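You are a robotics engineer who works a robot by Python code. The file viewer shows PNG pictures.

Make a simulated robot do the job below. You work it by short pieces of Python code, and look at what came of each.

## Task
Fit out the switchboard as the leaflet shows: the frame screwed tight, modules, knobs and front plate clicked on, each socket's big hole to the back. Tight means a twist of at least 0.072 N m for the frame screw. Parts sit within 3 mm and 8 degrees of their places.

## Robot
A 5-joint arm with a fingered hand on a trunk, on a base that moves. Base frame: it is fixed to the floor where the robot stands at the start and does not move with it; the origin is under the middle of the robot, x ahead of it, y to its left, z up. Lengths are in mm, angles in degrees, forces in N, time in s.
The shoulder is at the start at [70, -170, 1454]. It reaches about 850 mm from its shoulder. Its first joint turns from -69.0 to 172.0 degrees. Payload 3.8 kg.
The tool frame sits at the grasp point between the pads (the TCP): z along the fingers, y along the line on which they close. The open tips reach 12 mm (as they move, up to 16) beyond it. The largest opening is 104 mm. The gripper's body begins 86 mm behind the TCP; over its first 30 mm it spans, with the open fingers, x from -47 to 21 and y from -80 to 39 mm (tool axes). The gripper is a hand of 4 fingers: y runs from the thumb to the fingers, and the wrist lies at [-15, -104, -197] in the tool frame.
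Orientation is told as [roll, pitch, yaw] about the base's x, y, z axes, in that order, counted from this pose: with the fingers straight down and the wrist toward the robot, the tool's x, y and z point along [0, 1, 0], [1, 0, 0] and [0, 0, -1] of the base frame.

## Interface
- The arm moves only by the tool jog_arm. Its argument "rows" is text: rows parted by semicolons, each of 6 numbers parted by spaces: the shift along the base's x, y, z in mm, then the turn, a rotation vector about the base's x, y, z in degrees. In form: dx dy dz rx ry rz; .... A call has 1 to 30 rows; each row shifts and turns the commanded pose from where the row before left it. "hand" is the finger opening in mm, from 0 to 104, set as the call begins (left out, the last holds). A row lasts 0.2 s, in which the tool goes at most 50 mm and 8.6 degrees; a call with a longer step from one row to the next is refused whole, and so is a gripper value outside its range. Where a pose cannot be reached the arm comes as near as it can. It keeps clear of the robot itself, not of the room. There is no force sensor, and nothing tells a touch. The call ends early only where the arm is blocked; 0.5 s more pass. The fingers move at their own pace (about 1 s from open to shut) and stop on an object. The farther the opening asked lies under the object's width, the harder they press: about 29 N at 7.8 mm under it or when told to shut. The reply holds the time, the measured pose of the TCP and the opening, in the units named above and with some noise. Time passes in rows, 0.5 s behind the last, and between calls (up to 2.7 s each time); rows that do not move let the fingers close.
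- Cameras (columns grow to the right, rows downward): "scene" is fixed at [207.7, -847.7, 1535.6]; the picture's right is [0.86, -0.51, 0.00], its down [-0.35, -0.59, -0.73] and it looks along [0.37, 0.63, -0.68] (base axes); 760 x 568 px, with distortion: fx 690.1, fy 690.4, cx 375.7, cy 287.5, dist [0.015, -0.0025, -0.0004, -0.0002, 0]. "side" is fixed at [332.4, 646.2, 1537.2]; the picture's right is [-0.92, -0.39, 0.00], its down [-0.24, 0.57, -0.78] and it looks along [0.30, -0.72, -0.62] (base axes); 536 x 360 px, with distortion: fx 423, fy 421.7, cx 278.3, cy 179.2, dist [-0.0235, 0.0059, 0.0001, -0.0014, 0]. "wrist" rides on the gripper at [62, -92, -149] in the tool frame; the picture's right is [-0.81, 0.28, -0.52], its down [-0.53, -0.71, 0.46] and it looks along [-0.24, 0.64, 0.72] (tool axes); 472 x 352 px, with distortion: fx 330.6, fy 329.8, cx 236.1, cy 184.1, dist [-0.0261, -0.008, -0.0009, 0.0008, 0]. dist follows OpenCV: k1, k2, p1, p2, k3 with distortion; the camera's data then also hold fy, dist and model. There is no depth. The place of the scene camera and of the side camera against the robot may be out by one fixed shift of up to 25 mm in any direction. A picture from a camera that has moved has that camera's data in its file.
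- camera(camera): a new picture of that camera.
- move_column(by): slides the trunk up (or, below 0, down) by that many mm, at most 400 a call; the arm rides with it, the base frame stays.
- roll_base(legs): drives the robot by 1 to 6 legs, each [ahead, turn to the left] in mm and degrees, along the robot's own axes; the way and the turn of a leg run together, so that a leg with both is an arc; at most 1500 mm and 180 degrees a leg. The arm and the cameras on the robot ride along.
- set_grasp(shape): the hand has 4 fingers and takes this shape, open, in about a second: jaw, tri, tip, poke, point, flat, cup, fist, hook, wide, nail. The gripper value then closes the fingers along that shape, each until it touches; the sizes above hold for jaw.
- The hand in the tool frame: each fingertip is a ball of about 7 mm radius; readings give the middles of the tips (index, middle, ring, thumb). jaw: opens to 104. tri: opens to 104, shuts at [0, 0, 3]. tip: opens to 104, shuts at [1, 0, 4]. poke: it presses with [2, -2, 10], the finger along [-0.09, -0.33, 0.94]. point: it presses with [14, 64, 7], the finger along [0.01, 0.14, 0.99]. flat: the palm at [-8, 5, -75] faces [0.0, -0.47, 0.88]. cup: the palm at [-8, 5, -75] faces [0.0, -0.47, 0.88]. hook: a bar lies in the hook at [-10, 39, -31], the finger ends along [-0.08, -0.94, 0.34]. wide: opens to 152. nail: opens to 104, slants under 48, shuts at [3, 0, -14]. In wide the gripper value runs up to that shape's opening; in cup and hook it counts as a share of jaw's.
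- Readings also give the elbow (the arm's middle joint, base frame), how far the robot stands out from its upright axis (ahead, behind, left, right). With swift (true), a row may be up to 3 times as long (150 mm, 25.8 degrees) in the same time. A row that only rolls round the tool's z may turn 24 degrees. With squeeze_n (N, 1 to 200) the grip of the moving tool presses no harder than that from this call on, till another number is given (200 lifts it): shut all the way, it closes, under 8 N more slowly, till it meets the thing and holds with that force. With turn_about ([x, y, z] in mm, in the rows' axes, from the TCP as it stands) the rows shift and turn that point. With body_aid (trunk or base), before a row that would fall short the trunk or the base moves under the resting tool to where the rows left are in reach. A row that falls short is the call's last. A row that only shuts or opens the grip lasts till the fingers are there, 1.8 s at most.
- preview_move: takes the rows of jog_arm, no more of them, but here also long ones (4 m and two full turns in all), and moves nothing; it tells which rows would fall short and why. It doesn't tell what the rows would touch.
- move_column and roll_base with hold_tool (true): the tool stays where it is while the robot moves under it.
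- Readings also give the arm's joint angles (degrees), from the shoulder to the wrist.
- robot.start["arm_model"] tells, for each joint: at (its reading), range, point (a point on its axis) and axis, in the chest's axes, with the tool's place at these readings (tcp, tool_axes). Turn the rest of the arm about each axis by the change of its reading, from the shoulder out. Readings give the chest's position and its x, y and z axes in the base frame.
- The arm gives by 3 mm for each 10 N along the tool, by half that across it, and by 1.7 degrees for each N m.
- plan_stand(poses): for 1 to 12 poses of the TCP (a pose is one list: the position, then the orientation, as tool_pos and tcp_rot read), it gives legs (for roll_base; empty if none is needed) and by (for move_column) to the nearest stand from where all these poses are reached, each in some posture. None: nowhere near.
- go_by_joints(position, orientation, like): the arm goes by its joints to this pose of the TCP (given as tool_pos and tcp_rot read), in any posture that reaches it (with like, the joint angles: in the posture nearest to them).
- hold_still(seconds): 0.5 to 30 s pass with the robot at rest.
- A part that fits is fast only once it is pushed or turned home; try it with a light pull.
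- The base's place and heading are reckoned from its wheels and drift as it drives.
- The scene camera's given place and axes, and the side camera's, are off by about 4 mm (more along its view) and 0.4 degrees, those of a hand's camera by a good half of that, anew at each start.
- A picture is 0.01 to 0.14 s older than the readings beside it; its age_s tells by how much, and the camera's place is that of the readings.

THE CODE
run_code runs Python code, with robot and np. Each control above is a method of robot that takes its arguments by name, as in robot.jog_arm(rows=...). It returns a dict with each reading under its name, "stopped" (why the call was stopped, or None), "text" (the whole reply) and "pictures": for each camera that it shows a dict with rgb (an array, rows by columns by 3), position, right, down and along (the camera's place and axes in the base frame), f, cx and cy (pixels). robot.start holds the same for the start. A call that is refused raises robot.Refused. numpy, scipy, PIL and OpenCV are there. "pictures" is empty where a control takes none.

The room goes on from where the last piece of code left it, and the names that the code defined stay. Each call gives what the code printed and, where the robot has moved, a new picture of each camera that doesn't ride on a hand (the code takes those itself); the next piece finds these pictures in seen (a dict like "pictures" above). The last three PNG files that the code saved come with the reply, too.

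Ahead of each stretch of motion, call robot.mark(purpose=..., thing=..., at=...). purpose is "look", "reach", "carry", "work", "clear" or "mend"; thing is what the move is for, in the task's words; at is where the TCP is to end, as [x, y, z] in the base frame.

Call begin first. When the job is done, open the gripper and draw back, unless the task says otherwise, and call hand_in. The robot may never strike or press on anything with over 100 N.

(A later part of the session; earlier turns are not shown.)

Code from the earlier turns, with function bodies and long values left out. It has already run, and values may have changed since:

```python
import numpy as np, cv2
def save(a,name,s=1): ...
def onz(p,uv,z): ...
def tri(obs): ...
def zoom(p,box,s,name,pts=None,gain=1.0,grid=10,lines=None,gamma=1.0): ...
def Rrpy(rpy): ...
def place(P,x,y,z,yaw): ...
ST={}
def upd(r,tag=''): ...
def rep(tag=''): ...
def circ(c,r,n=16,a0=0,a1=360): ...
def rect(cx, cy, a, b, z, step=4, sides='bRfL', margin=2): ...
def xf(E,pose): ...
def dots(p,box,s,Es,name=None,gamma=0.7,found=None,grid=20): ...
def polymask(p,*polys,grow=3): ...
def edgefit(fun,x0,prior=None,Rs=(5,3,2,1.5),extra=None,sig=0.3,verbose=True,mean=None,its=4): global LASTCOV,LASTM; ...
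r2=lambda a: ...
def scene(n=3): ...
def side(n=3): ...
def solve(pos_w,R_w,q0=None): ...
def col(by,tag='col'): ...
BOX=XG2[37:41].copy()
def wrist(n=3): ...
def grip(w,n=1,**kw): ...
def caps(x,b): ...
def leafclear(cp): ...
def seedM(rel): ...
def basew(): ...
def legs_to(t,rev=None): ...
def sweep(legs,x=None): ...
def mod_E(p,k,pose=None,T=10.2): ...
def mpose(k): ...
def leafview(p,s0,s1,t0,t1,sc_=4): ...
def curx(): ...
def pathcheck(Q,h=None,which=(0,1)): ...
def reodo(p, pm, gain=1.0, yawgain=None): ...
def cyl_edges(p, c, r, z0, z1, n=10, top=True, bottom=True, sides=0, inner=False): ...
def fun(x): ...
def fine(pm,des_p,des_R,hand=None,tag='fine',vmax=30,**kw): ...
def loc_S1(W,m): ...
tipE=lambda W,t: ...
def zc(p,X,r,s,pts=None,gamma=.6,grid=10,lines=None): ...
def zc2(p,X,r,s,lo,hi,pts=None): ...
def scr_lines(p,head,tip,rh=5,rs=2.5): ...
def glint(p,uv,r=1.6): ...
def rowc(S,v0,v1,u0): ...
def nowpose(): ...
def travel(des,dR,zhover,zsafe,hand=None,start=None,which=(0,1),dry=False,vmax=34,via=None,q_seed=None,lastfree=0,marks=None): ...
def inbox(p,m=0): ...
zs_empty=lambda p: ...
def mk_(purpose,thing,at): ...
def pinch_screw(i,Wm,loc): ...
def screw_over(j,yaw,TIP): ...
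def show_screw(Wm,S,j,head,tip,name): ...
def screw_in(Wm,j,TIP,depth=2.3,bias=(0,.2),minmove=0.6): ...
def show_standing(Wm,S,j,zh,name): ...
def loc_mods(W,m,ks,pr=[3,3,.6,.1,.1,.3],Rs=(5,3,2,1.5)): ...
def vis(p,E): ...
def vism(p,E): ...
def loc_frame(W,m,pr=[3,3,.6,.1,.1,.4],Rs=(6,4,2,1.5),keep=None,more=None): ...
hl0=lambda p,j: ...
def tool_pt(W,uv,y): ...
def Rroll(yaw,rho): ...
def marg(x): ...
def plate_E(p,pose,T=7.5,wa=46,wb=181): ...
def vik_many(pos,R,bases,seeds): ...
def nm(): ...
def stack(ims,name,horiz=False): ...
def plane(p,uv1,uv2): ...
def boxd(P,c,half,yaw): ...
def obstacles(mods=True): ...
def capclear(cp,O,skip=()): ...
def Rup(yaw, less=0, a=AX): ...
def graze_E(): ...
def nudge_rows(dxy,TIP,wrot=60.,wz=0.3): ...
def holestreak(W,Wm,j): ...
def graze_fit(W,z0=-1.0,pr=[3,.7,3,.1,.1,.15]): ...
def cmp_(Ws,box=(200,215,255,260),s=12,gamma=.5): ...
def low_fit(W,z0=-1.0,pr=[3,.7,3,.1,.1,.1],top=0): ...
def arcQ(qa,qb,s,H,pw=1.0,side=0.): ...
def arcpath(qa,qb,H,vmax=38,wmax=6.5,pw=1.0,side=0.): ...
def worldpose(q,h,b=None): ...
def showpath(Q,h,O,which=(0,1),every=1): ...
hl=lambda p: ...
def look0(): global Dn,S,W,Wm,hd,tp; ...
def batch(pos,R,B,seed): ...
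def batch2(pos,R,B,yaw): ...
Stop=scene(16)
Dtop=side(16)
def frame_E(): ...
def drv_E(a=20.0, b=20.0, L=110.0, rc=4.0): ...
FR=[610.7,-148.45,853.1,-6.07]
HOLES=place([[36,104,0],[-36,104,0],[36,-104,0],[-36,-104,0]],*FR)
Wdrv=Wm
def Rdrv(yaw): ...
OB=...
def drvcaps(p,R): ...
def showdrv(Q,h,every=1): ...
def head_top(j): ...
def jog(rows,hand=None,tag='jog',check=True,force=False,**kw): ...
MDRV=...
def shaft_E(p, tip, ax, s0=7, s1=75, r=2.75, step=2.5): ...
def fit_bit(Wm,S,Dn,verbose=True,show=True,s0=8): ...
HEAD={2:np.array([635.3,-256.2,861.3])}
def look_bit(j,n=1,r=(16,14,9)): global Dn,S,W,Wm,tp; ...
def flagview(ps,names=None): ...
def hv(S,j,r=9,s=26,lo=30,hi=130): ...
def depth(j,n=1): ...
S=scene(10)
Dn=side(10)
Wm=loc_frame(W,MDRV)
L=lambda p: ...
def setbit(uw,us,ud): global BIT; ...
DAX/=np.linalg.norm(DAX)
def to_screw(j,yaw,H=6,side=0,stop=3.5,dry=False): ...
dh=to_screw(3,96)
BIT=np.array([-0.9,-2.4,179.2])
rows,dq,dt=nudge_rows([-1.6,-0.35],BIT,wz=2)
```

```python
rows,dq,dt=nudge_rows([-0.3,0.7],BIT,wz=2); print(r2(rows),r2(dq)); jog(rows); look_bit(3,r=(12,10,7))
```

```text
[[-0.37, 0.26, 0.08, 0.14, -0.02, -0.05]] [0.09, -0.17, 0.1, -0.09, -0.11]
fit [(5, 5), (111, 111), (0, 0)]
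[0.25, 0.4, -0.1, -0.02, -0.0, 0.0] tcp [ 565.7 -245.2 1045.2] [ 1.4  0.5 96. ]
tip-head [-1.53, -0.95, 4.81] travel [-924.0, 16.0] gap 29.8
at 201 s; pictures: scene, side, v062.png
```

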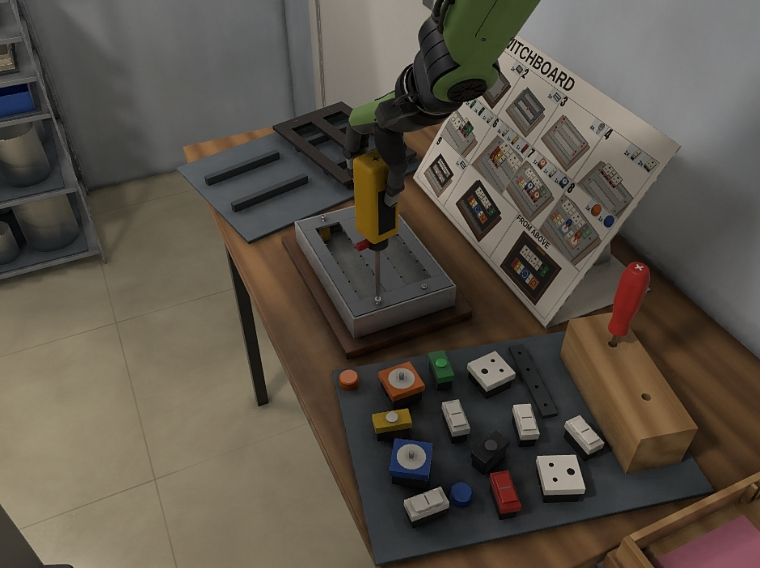

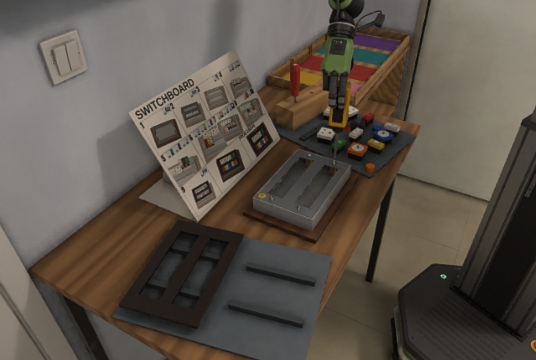

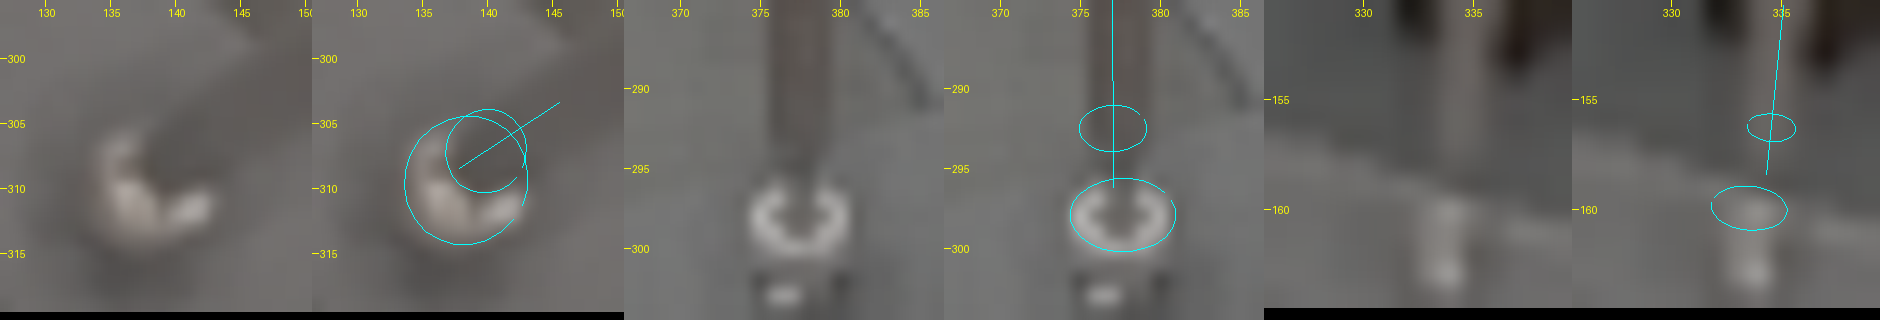

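```python
robot.mark(**mk_('work','frame screw',Wm['tp']-[0,0,12]))
def watch(j,n,dt=1.5):
    ims=[]; global Wm,S
    for i in range(n):
        if i: upd(robot.hold_still(seconds=dt))
        Wm,e=depth(j); S=scene(2); print(ST['clock'],r2(e),ST['tool_pos'],ST['tcp_rot'],ST['finger_gap'],ST['trunk travel left (down, up)']); ims+=[hv(S,j,s=16),zc(Wm,HOLES[j]+[0,0,6],12,12,None,gamma=.6,grid=5)]
    stack(ims,nm(),True)
col(-9.8); watch(3,2,1.0)
```

```text
201.7 [-2.38, 2.76, -2.77] [563.4, -237.0, 1036.9] [1.7, 0.0, 96.6] 30.2 [-914.0, 26.0]
203.6 [-2.56, 2.0, -3.71] [563.2, -237.2, 1037.3] [1.7, 0.1, 96.5] 30.2 [-914.0, 26.0]
at 204 s; pictures: scene, side, v063.png
```

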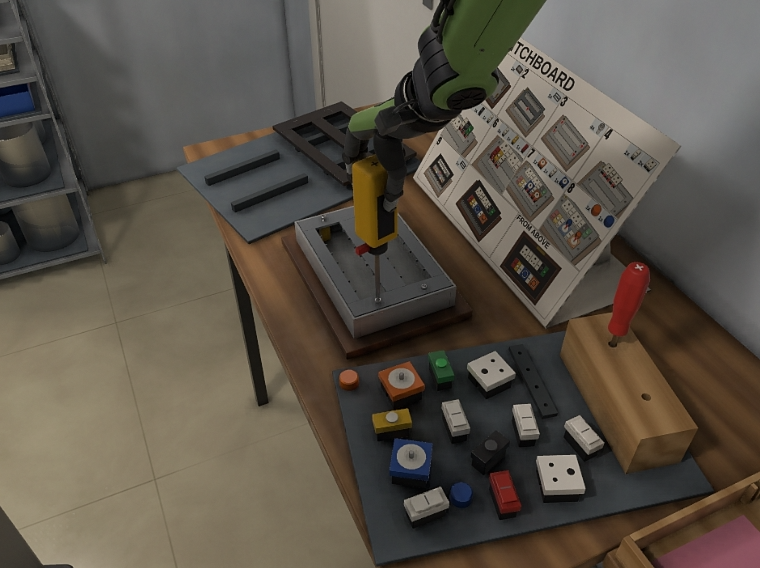

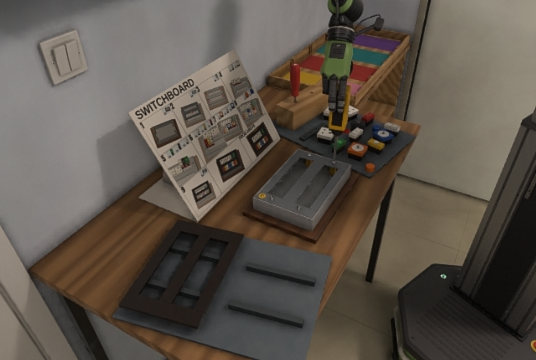

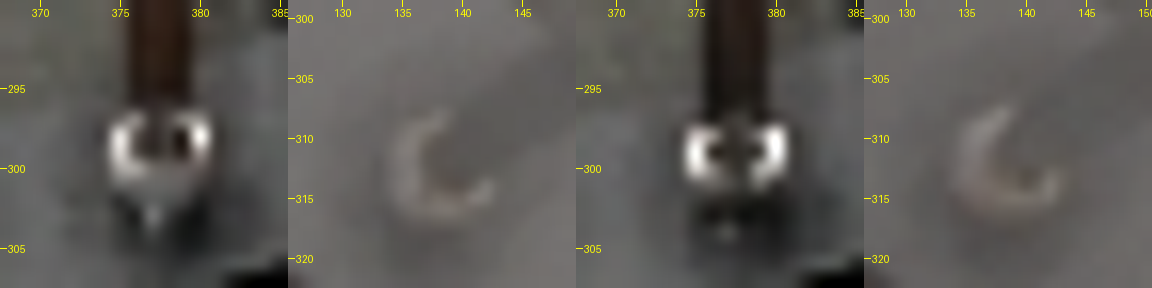

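```python
col(-4.0); upd(robot.hold_still(seconds=1.5)); watch(3,3,1.0)
```

```text
209.7 [-4.15, 1.88, -7.2] [562.0, -236.9, 1032.3] [1.9, 0.0, 97.3] 28.8 [-910.0, 30.0]
211.1 [-3.18, 1.86, -7.52] [562.4, -237.2, 1032.2] [1.6, -0.2, 97.9] 28.9 [-910.0, 30.0]
212.1 [-3.1, 1.93, -7.66] [562.4, -237.1, 1032.2] [1.6, -0.2, 97.8] 28.8 [-910.0, 30.0]
at 212 s; pictures: scene, side, v064.png
```

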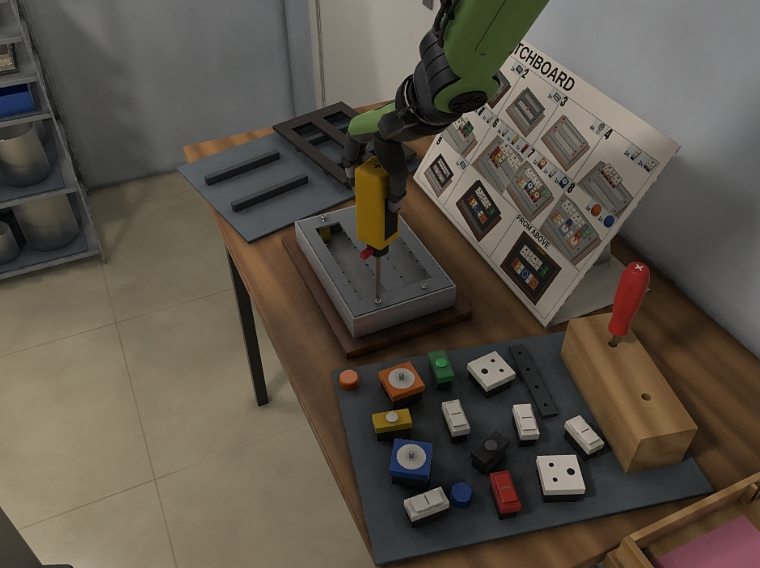

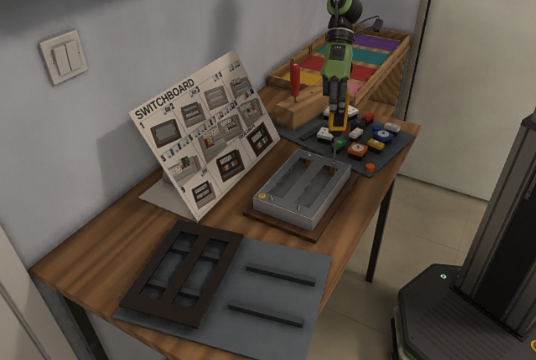

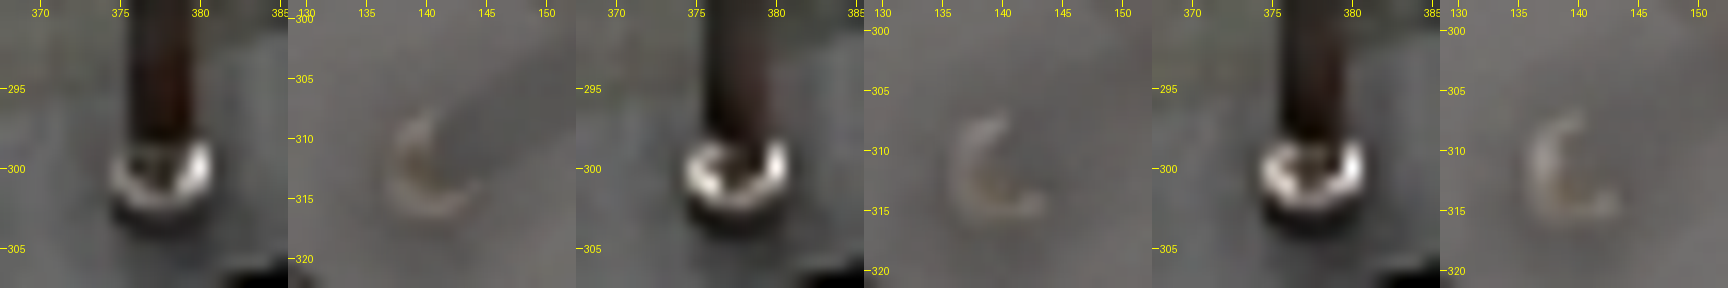

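```python
robot.mark(**mk_('reach','frame screw',head_top(1)-Rdrv(84)@BIT))
col(22); rep('up'); print(ST['fingertips'])
W=wrist(6); S=scene(10); Dn=side(10); Wm=loc_frame(W,MDRV)
stack([zoom(Wdrv,(100,150,330,352),3,None,gamma=.7,grid=20),zoom(W,(100,150,330,352),3,None,gamma=.7,grid=20),zc(S,Wm['tp']-[0,0,60],85,3.5,None,gamma=.7,grid=20)],nm(),True)
```

```text
up t 213.1 tcp [562.0, -240.8, 1055.6] [1.8, -0.3, 97.4] gap 27.9 q [-55.5  98.7 102.   10.3  70.2] h 1484.3 base [  43.1 -367.    61.5] model err [-0.5  0.3 -0.7] [-0.01, 0.04, 0.02] 
[[8.1, 22.3, 4.2], [-9.2, 21.7, 3.9], [-25.6, -4.0, -65.4], [4.6, -29.1, 2.3]]
fit [(2, 0), (58, 19), (0, 0)]
[3.03, 0.66, -0.22, -0.03, -0.01, 0.42] tcp [ 567.3 -245.5 1055.7] [ 1.7 -0.1 97.2]
at 213 s; pictures: scene, side, v065.png
```

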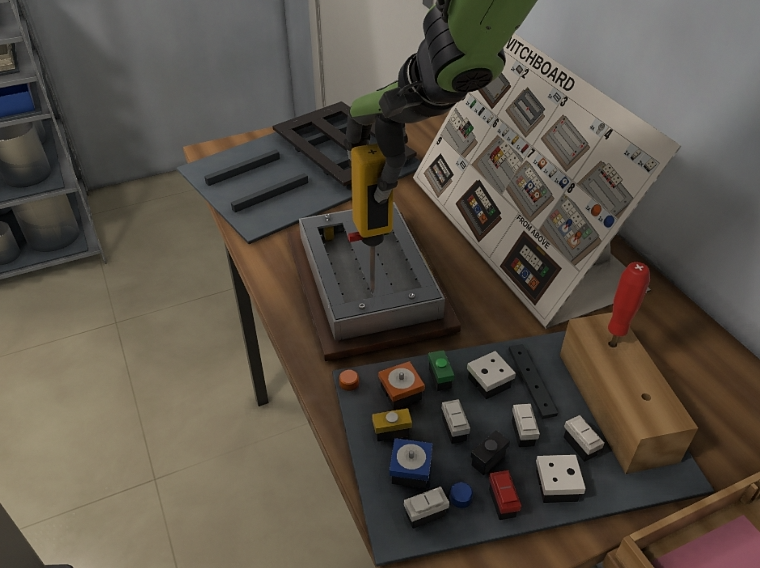

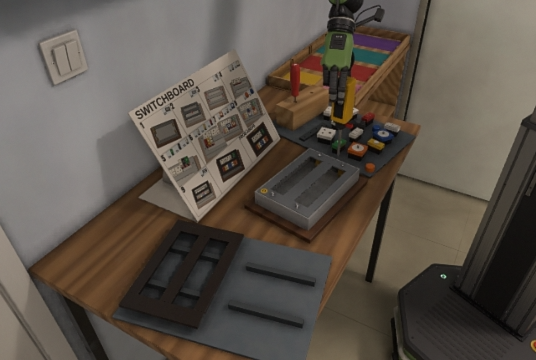

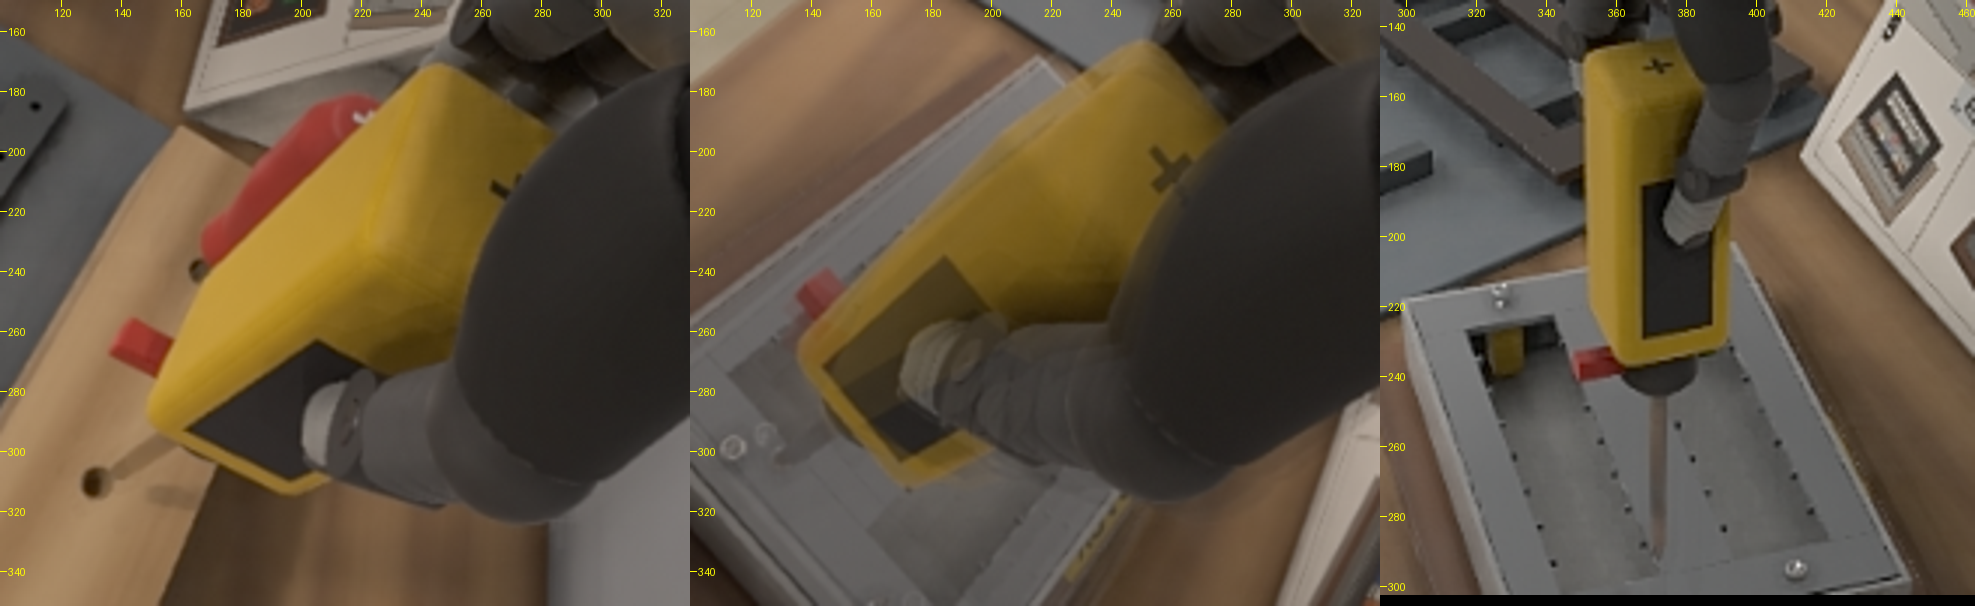

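```python
W=wrist(6); S=scene(12); Dn=side(12)
save(W,nm(),2)
stack([zc(S,[605,-160,850],115,4,None,gamma=.7,grid=20),zc(Dn,[605,-160,870],80,6,None,gamma=.7,grid=20)],nm(),True)
r=robot.preview_move(rows='0 0 0 0 0 0'); print(r['text'])
```

```text
every row is in reach
fingertips at the last pose, as now bent (base frame): [[554.0, -216.0, 1049.0], [571.0, -222.0, 1051.0], [591.0, -239.0, 1118.0], [545.0, -267.0, 1052.0]]
at 213 s; pictures: scene, side, v066.png, v067.png
```

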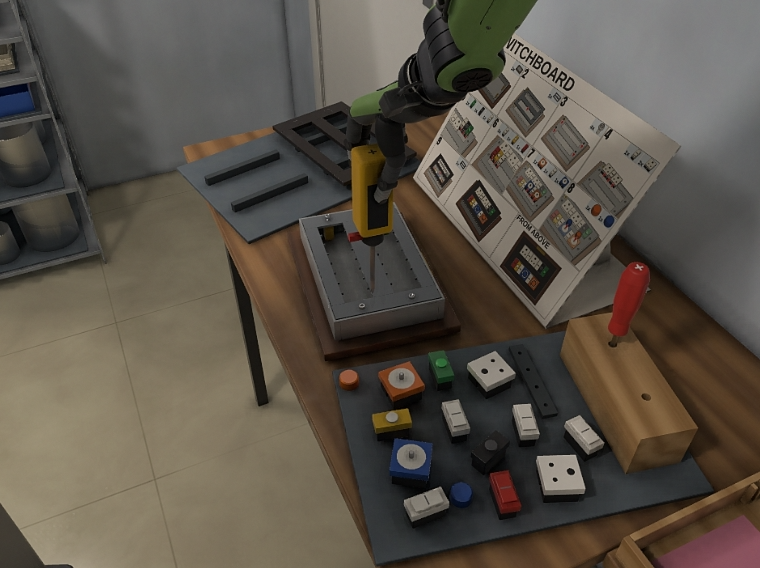

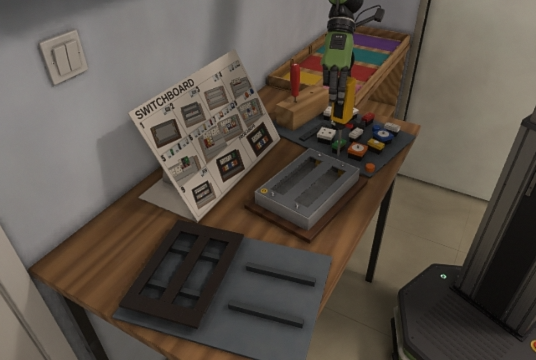

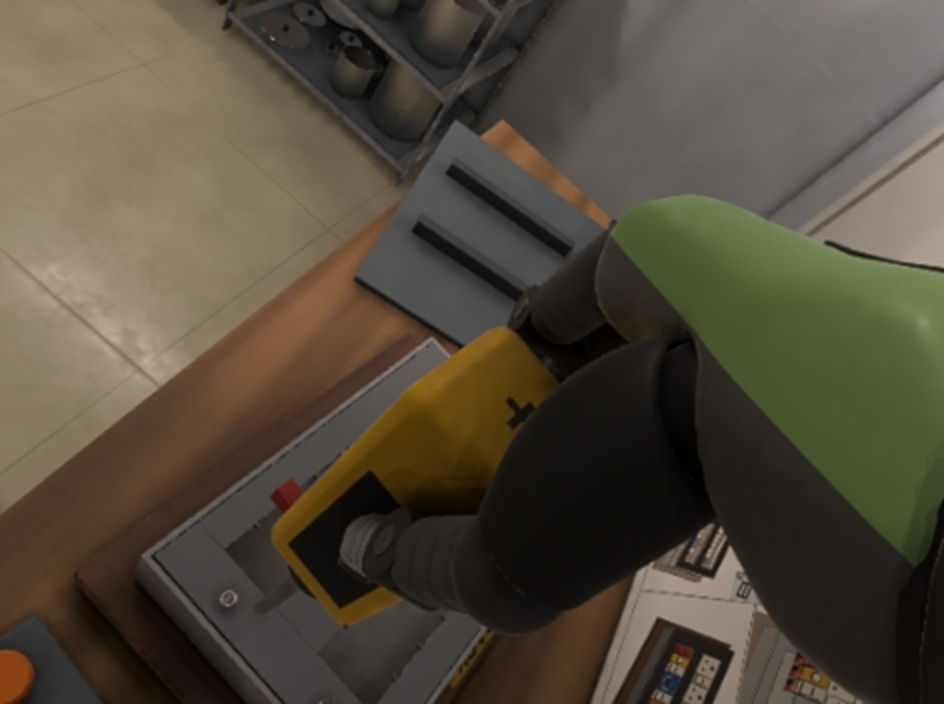

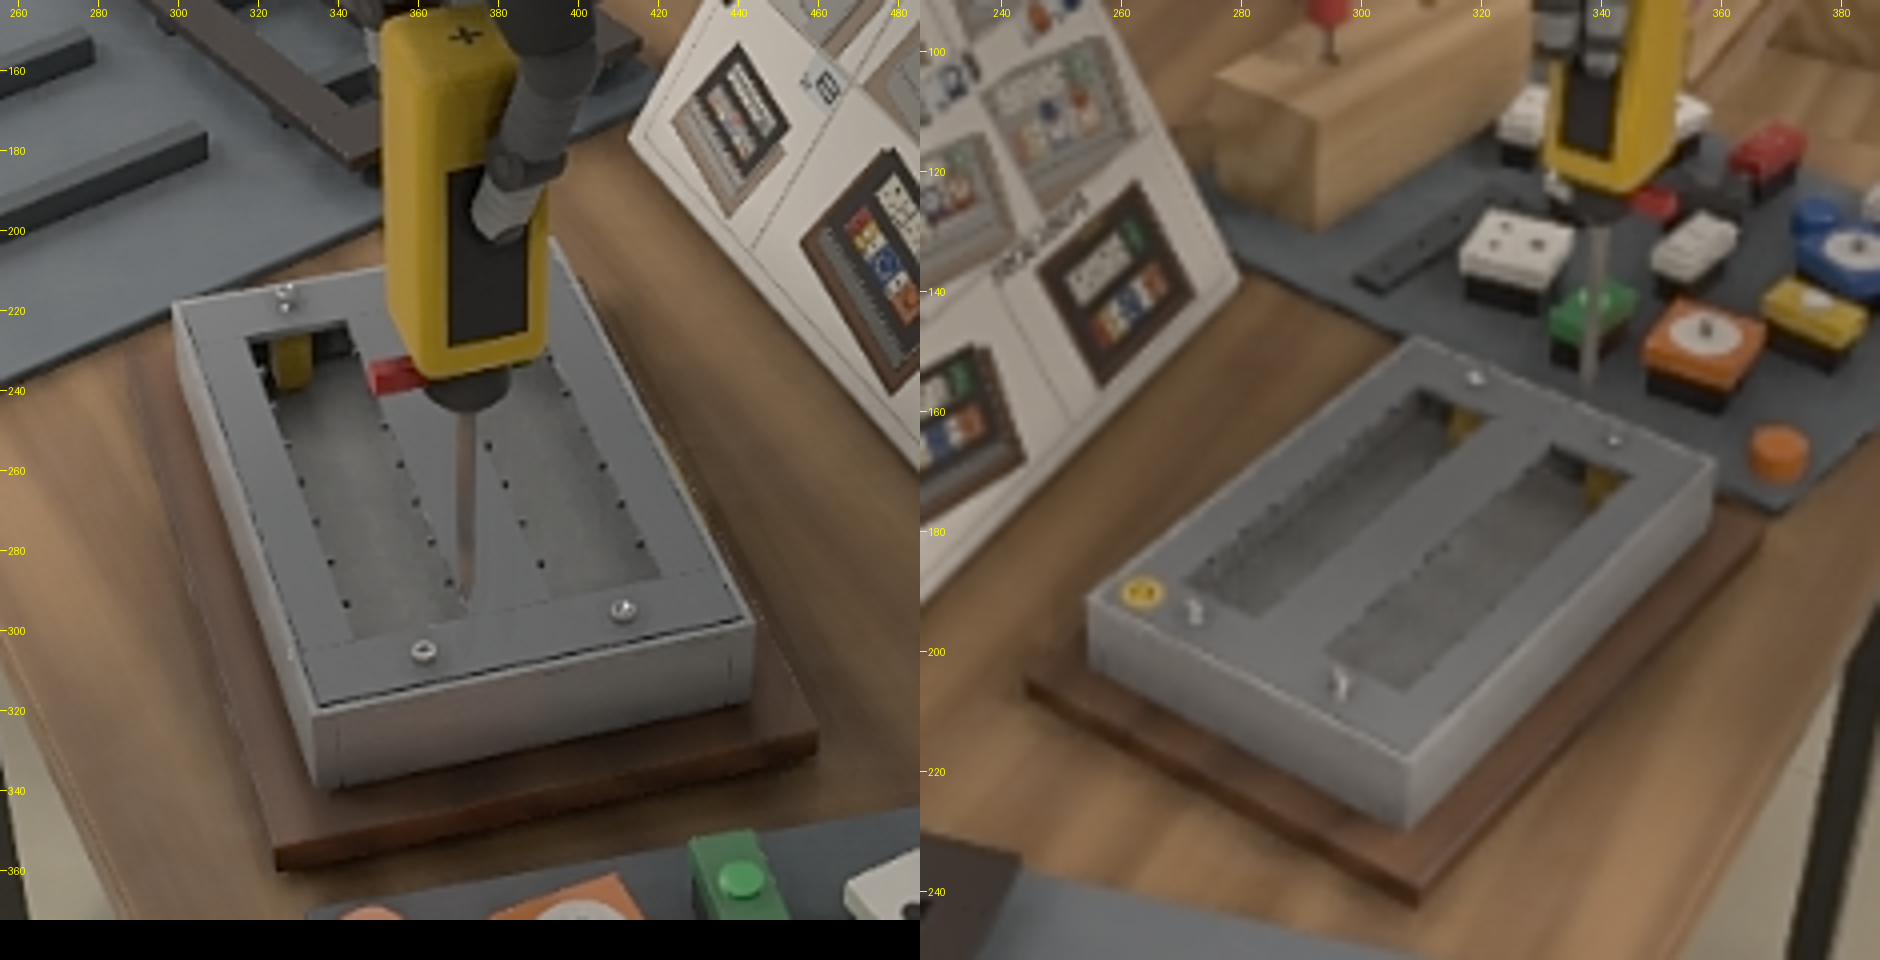

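```python
BOX_old=list(BOX); FR_old=list(FR)
c=[onz(S,np.array(uv),852.6) for uv in ((298.7,217.7),(334,320.5),(444,297.5))]; c=np.array(c).reshape(3,-1); print(c)
ctr=(c[0]+c[2])/2; yw=np.degrees(np.arctan2(*(c[2]-c[1])[1::-1])); print(ctr,yw)
Eb0=rect(0,0,160,240,0,3); Ew=np.vstack([rect(-36,0,41,178.5,0,4),rect(36,0,41,178.5,0,4)]); Er0=circ((63.3,104,0),9,24)
MSd=polymask(S,[(349,140),(395,140),(395,236),(384,246),(376,296),(367,296),(360,246),(346,242)],grow=2)
def fit_box(cams,x0,Rs=(4,3,2,1.5)):
    def fun(d):
        L=[]
        for p,m in cams:
            for e,z,q in ((Eb0,852.62,1),(Ew,853.1,-1),(Er0,853.1,1)):
                E=xf(e,[d[0],d[1],z,d[2]]); k=vism(p,xf(e,[x0[0],x0[1],z,x0[2]])); L.append((p,E[k],q,m))
        return L
    d=edgefit(fun,np.array(x0,float),[8,8,3],Rs=Rs); print(r2(d),r2(np.sqrt(np.diag(LASTCOV)))); return d
d=fit_box([(S,MSd),(Dn,None)],[ctr[0],ctr[1],yw]); dS=fit_box([(S,MSd)],d)
d0=fit_box([(Stop,None),(Dtop,None)],[610.7,-148.6,-6.05])
print('moved',d[:2]-d0[:2],'turned',d[2]-d0[2])
BOX=[d[0],d[1]-.1,852.62,d[2]]; FR=[d[0],d[1]+.1,853.1,d[2]]; HOLES=place([[36,104,0],[-36,104,0],[36,-104,0],[-36,-104,0]],*FR); print(HOLES)
stack([dots(S,(280,190,470,370),5,[xf(Eb0,BOX),xf(Ew,FR)]),zoom(S,(360,235,385,300),14,None,gamma=.7,grid=5),zoom(Dn,(330,122,350,162),22,None,gamma=.7,grid=5)],nm(),True)
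zoom(W,(105,225,200,325),10,None,gamma=.5,grid=5).save(nm())
```

```text
[[ 554.4  -16.8  852.6]
 [ 495.1 -248.4  852.6]
 [ 649.  -287.6  852.6]]
[ 601.7 -152.2  852.6] -14.285152605895082
fit [(229, 219), (124, 120), (0, 0), (264, 211), (216, 181), (24, 16)]
[600.63, -153.69, -14.41] [0.04, 0.06, 0.03]
fit [(229, 219), (123, 120), (0, 0)]
[600.66, -153.57, -14.4] [0.04, 0.07, 0.03]
fit [(264, 262), (203, 188), (24, 20), (257, 199), (212, 177), (24, 24)]
[610.57, -148.62, -6.04] [0.03, 0.06, 0.02]
moved [-9.9 -5.1] turned -8.371427703532225
[[ 661.4  -61.8  853.1]
 [ 591.6  -43.9  853.1]
 [ 609.6 -263.3  853.1]
 [ 539.9 -245.4  853.1]]
at 213 s; pictures: v068.png, v069.png
```

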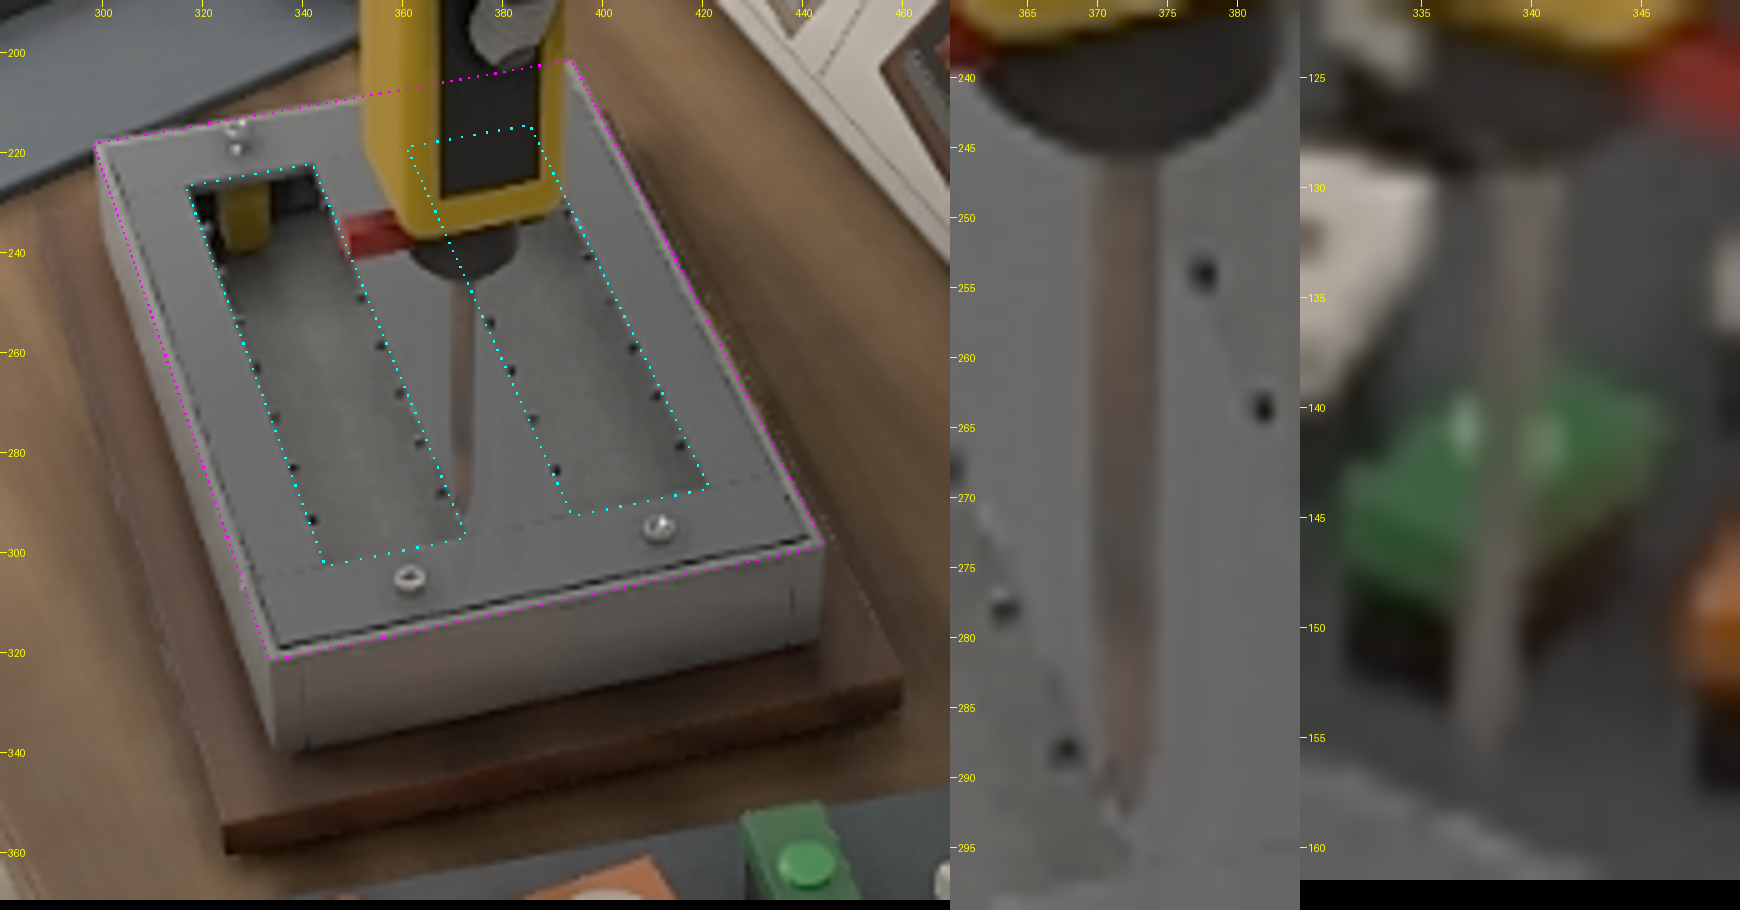

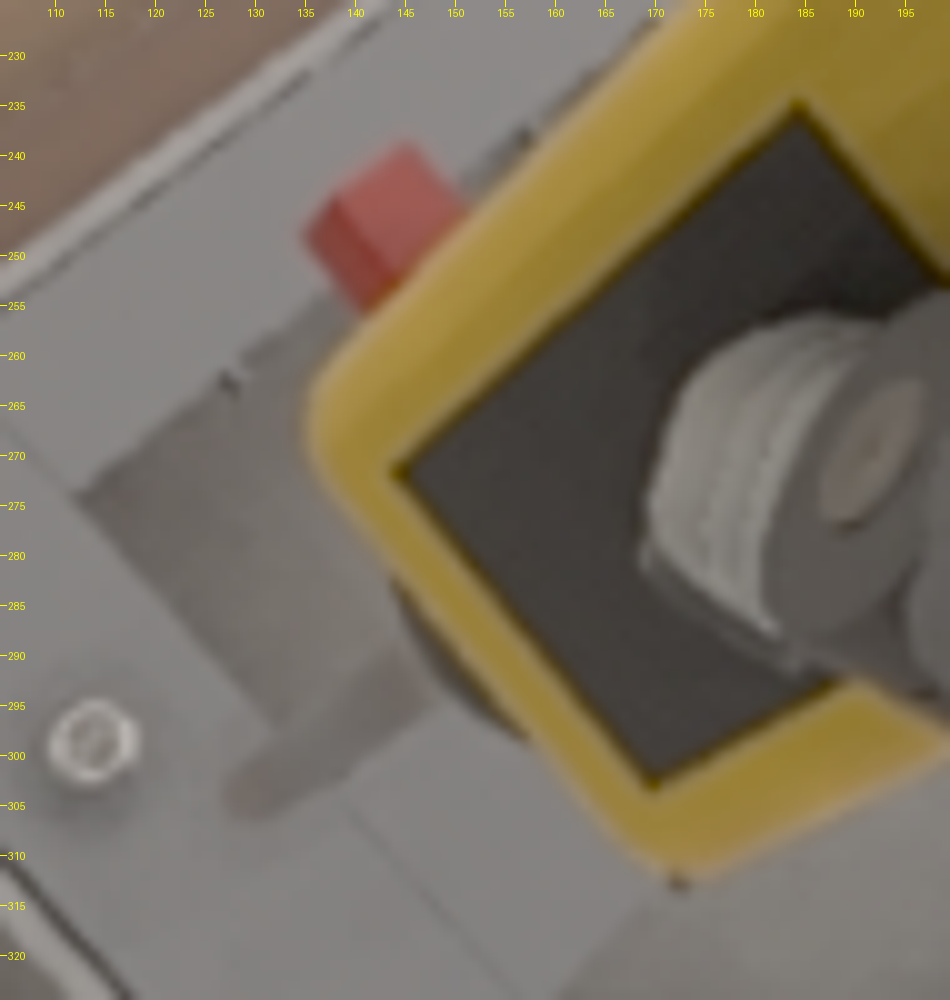

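```python
robot.mark(**mk_('mend','screwdriver',W['tp']))
Wtw=W
grip(0,n=3,squeeze_n=10)
W=wrist(2); S=scene(2)
stack([zoom(Wtw,(100,150,330,352),3,None,gamma=.7,grid=20),zoom(W,(100,150,330,352),3,None,gamma=.7,grid=20),zc(S,W['tp']-[0,0,70],85,3.5,None,gamma=.7,grid=20)],nm(),True)
```

```text
grip 0 gap 34.5 tips [[7.9, 23.3, 4.4], [-9.7, 22.5, 3.6], [-25.6, -4.0, -65.4], [2.7, -28.5, 2.9]] t 214.6
at 215 s; pictures: scene, side, v070.png
```

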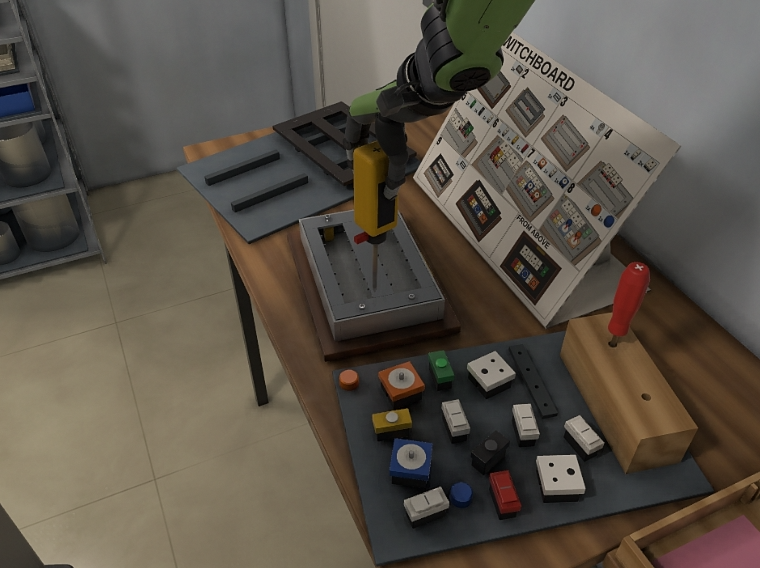

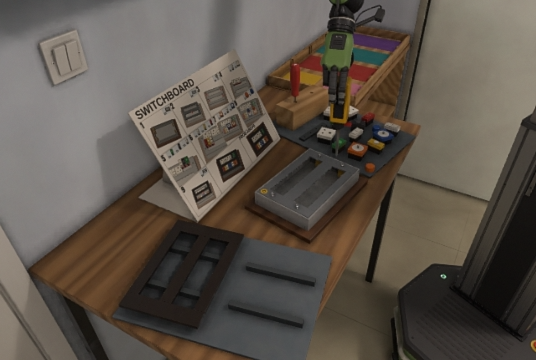

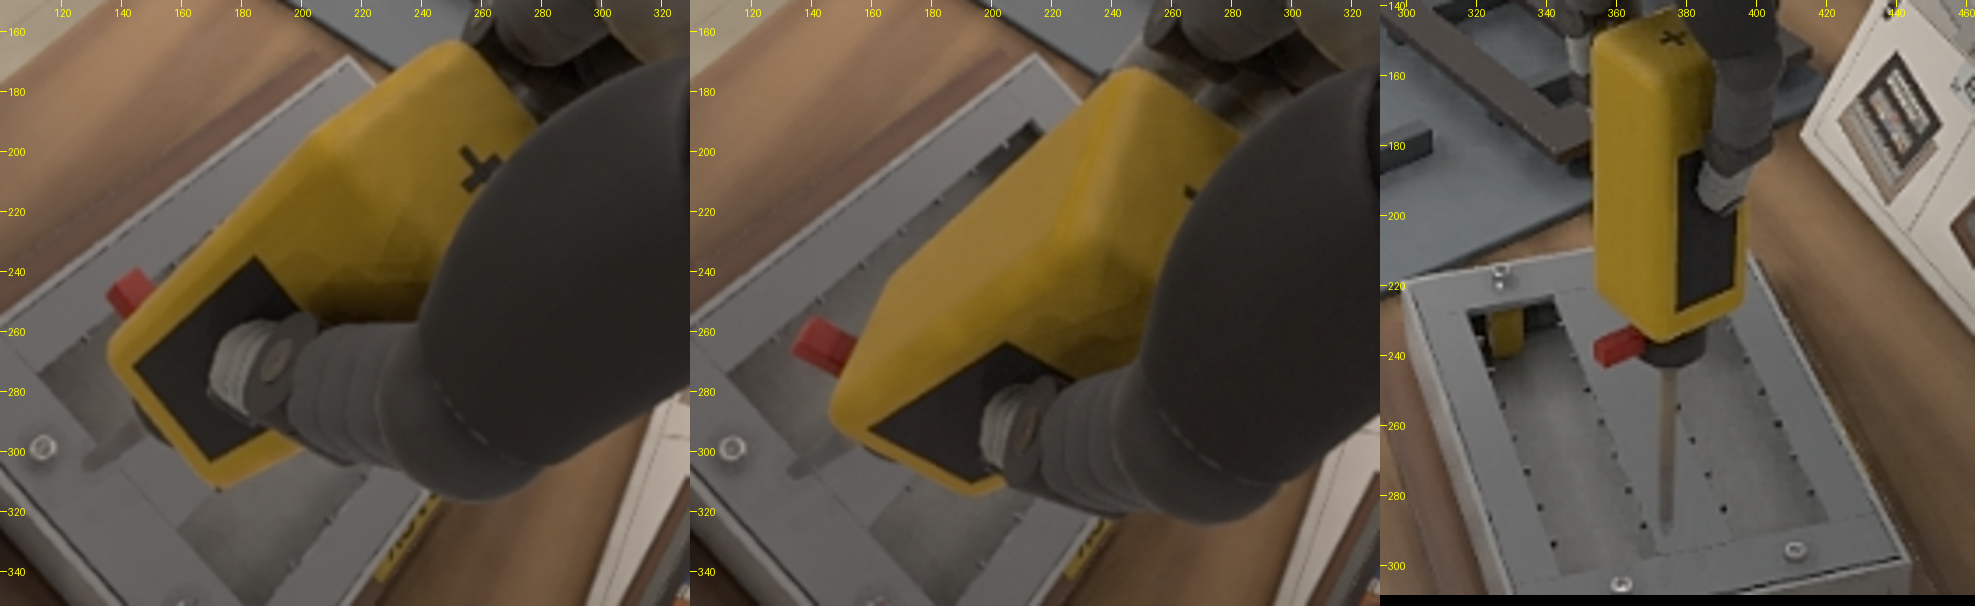

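```python
grip(0,n=2,squeeze_n=18)
O=obstacles(); OB=O+[('block',np.array([753,-526,842.]),np.array([88,40,35.5]),72.)]+[('screw%d'%j,HOLES[j]+[0,0,4.3 if j<2 else 2.2],np.array([5,5,4.3 if j<2 else 2.2]),0.) for j in range(4)]
W=wrist(8); S=scene(12); Dn=side(12); Wm=loc_frame(W,MDRV); reodo(W,Wm,yawgain=.5)
stack([zoom(Wm,(105,285,165,325),12,None,gamma=.5,grid=5),zoom(S,(360,235,390,300),10,None,gamma=.7,grid=5),zoom(Dn,(328,122,348,162),16,None,gamma=.7,grid=5)],nm(),True)
b=basew(); print(b)
for j in (3,1,0):
    o=[]
    for yaw in range(48,121,8):
        R=Rrpy([0,0,yaw]); X,m=batch(HOLES[j]+[0,0,8.5 if j<2 else 4.3]-R@BIT,R,b[None],seedM(yaw-b[2]))
        if m[0]>3: o.append('%d:%d/%d'%(yaw,m[0],X[0,5]))
    print(j,' '.join(o))
```

```text
grip 0 gap 33.9 tips [[8.0, 21.9, 4.1], [-9.4, 22.5, 4.0], [-25.6, -4.0, -65.4], [0.1, -29.4, 3.0]] t 215.1
fit [(45, 38), (111, 111), (0, 0)]
[0.08, 1.28, 0.23, -0.02, -0.04, 0.02] tcp [ 566.5 -244.2 1056.9] [ 1.6  0.  96. ]
[  44.1 -368.6   61.1]
3 48:11/1447 56:12/1457 64:12/1464 72:12/1468 80:11/1470 88:11/1470 96:10/1468 104:9/1465 112:8/1460 120:7/1456
1 64:3/1329 72:6/1298 80:7/1270 88:8/1239 96:8/1197
0 56:7/1354 64:10/1322 72:12/1294 80:13/1264 88:12/1229 96:11/1176
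at 215 s; pictures: scene, side, v071.png
```

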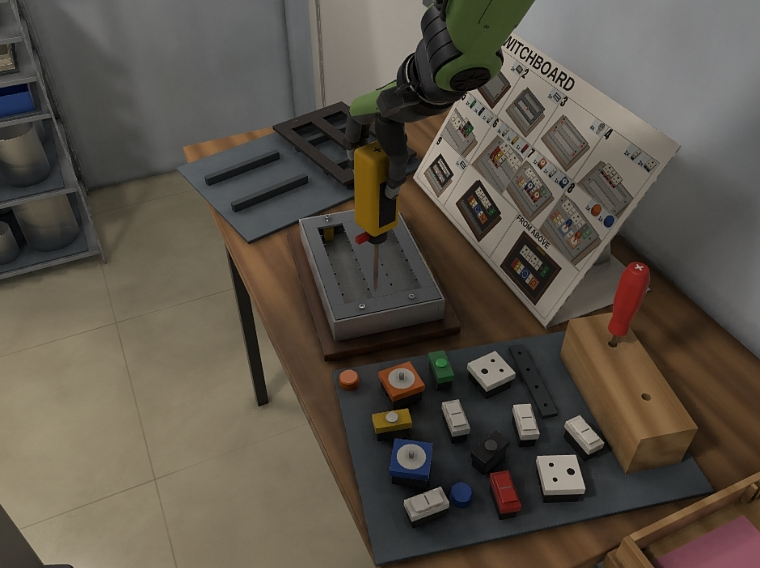

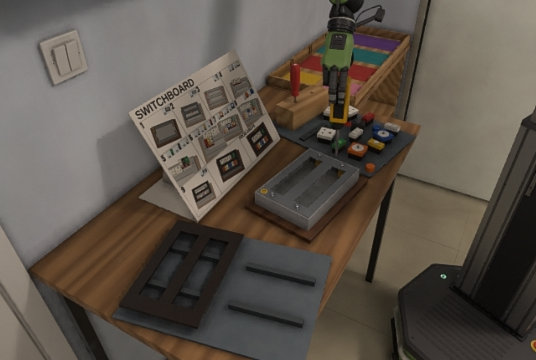

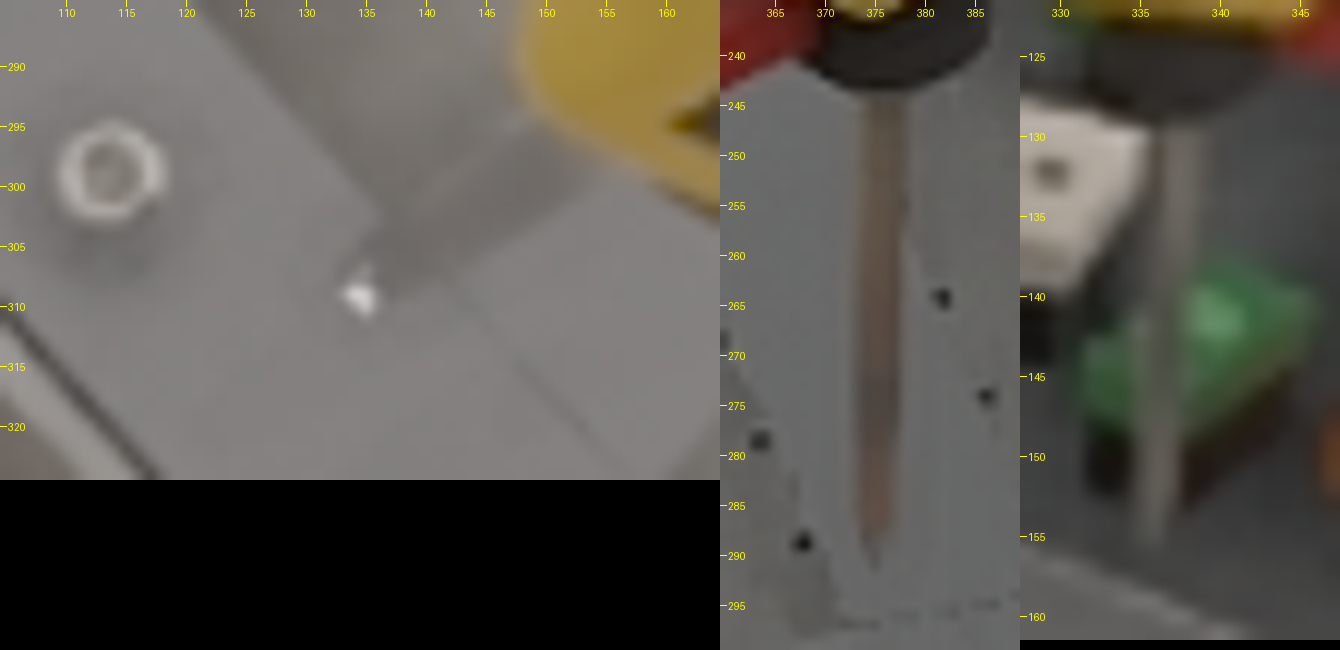

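```python
nA=np.array([plane(S,[375.9,245],[375.0,287]),plane(Dn,[337.3,130],[335.7,154])]); a=np.cross(*nA); a/=np.linalg.norm(a); a*=-np.sign(a[2]); print('axis world',r2(a*100),'tool',r2(Wm['tR'].T@a*100))
Bq,e=tri([(Wm,np.array([136.3,306.7])),(S,np.array([375.0,287.3])),(Dn,np.array([335.7,154.0]))]); print(r2(Wm['tR'].T@(Bq-Wm['tp'])),e)
X,e=tri([(Wm,np.array([113.7,299.0])),(S,np.array([361.3,305.2]))]); print('head3',r2(X-HOLES[3]),e)
stack([hv(S,3),hv(S,2),hv(S,1),zc2(Dn,HOLES[0]+[0,0,5],9,26,30,110)],nm(),True)
```

```text
axis world [-2.82, -0.74, -99.96] tool [0.1, -0.42, 100.0]
[2.06, -2.84, 174.53] [array([ 0. , -0.1]), array([-0.2,  0.2]), array([-0.1, -0.1])]
head3 [-0.12, -0.2, 3.69] [array([-0.1, -0.3]), array([0.2, 0. ])]
at 215 s; pictures: v072.png
```

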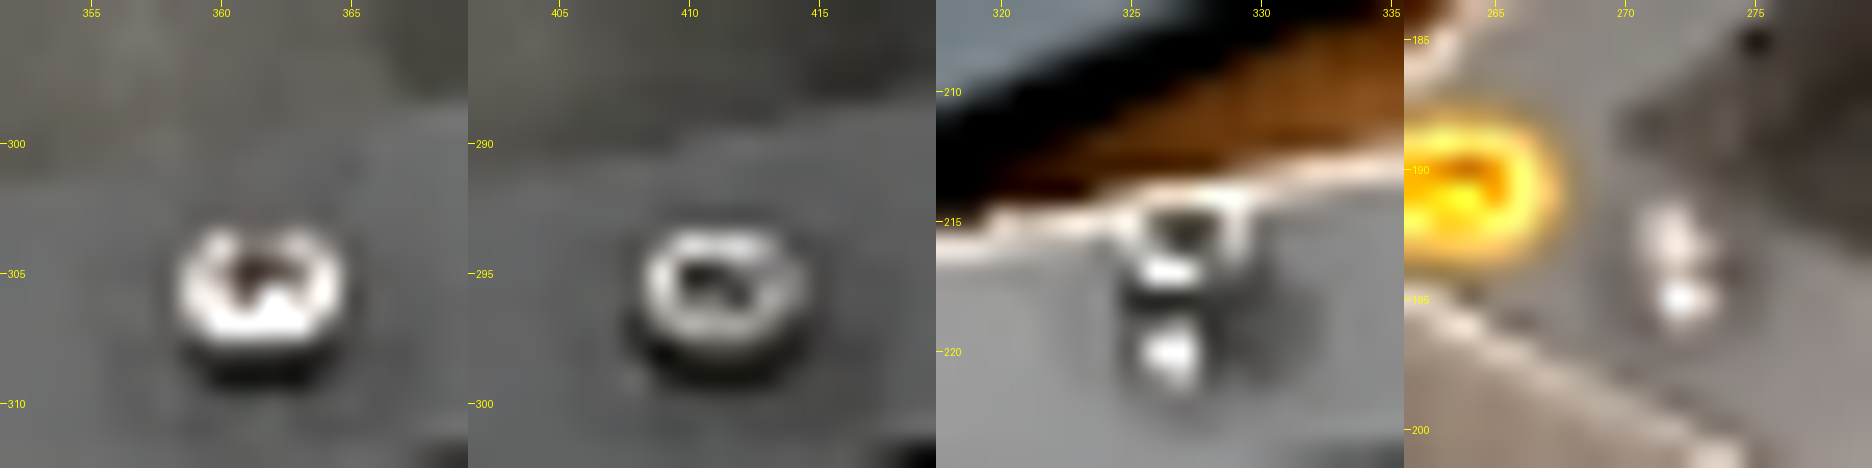

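```python
DAX=np.array([0.001,-.004,1.]); DAX/=np.linalg.norm(DAX); BIT=np.array([2.1,-2.9,181.3])
HEAD[3]=HOLES[3]+[-.1,-.2,4.2]
robot.mark(**mk_('mend','frame screw',HEAD[3]-Rdrv(96)@BIT))
dh=to_screw(3,96,H=2); print(dh); col(dh); rep('near'); look_bit(3,r=(12,10,7))
```

```text
h 1483.4039642421335 [ -55.5   96.9  108.1    2.3   68.3 1470.2] mg 10.512119501084662
2 (np.float64(13.002813226302397), 'bit', 'screw3') (np.float64(232.45846551344167), 'bit')
-9.70281241056864
near t 216.8 tcp [538.0, -237.6, 1038.6] [0.0, -0.3, 96.4] gap 33.9 q [-55.5  96.8 108.2   2.2  68.1] h 1470.3 base [  43.6 -365.4   61.5] model err [-1.  -0.7  0.5] [0.03, 0.07, -0.04] 
fit [(5, 5), (57, 57), (0, 0)]
[0.87, -0.23, 0.06, 0.0, -0.0, 0.01] tcp [ 541.3 -243.  1038.1] [-0.  -0.3 96. ]
tip-head [-0.22, 0.3, -0.47] travel [-922.0, 18.0] gap 33.9
at 217 s; pictures: scene, side, v073.png
```

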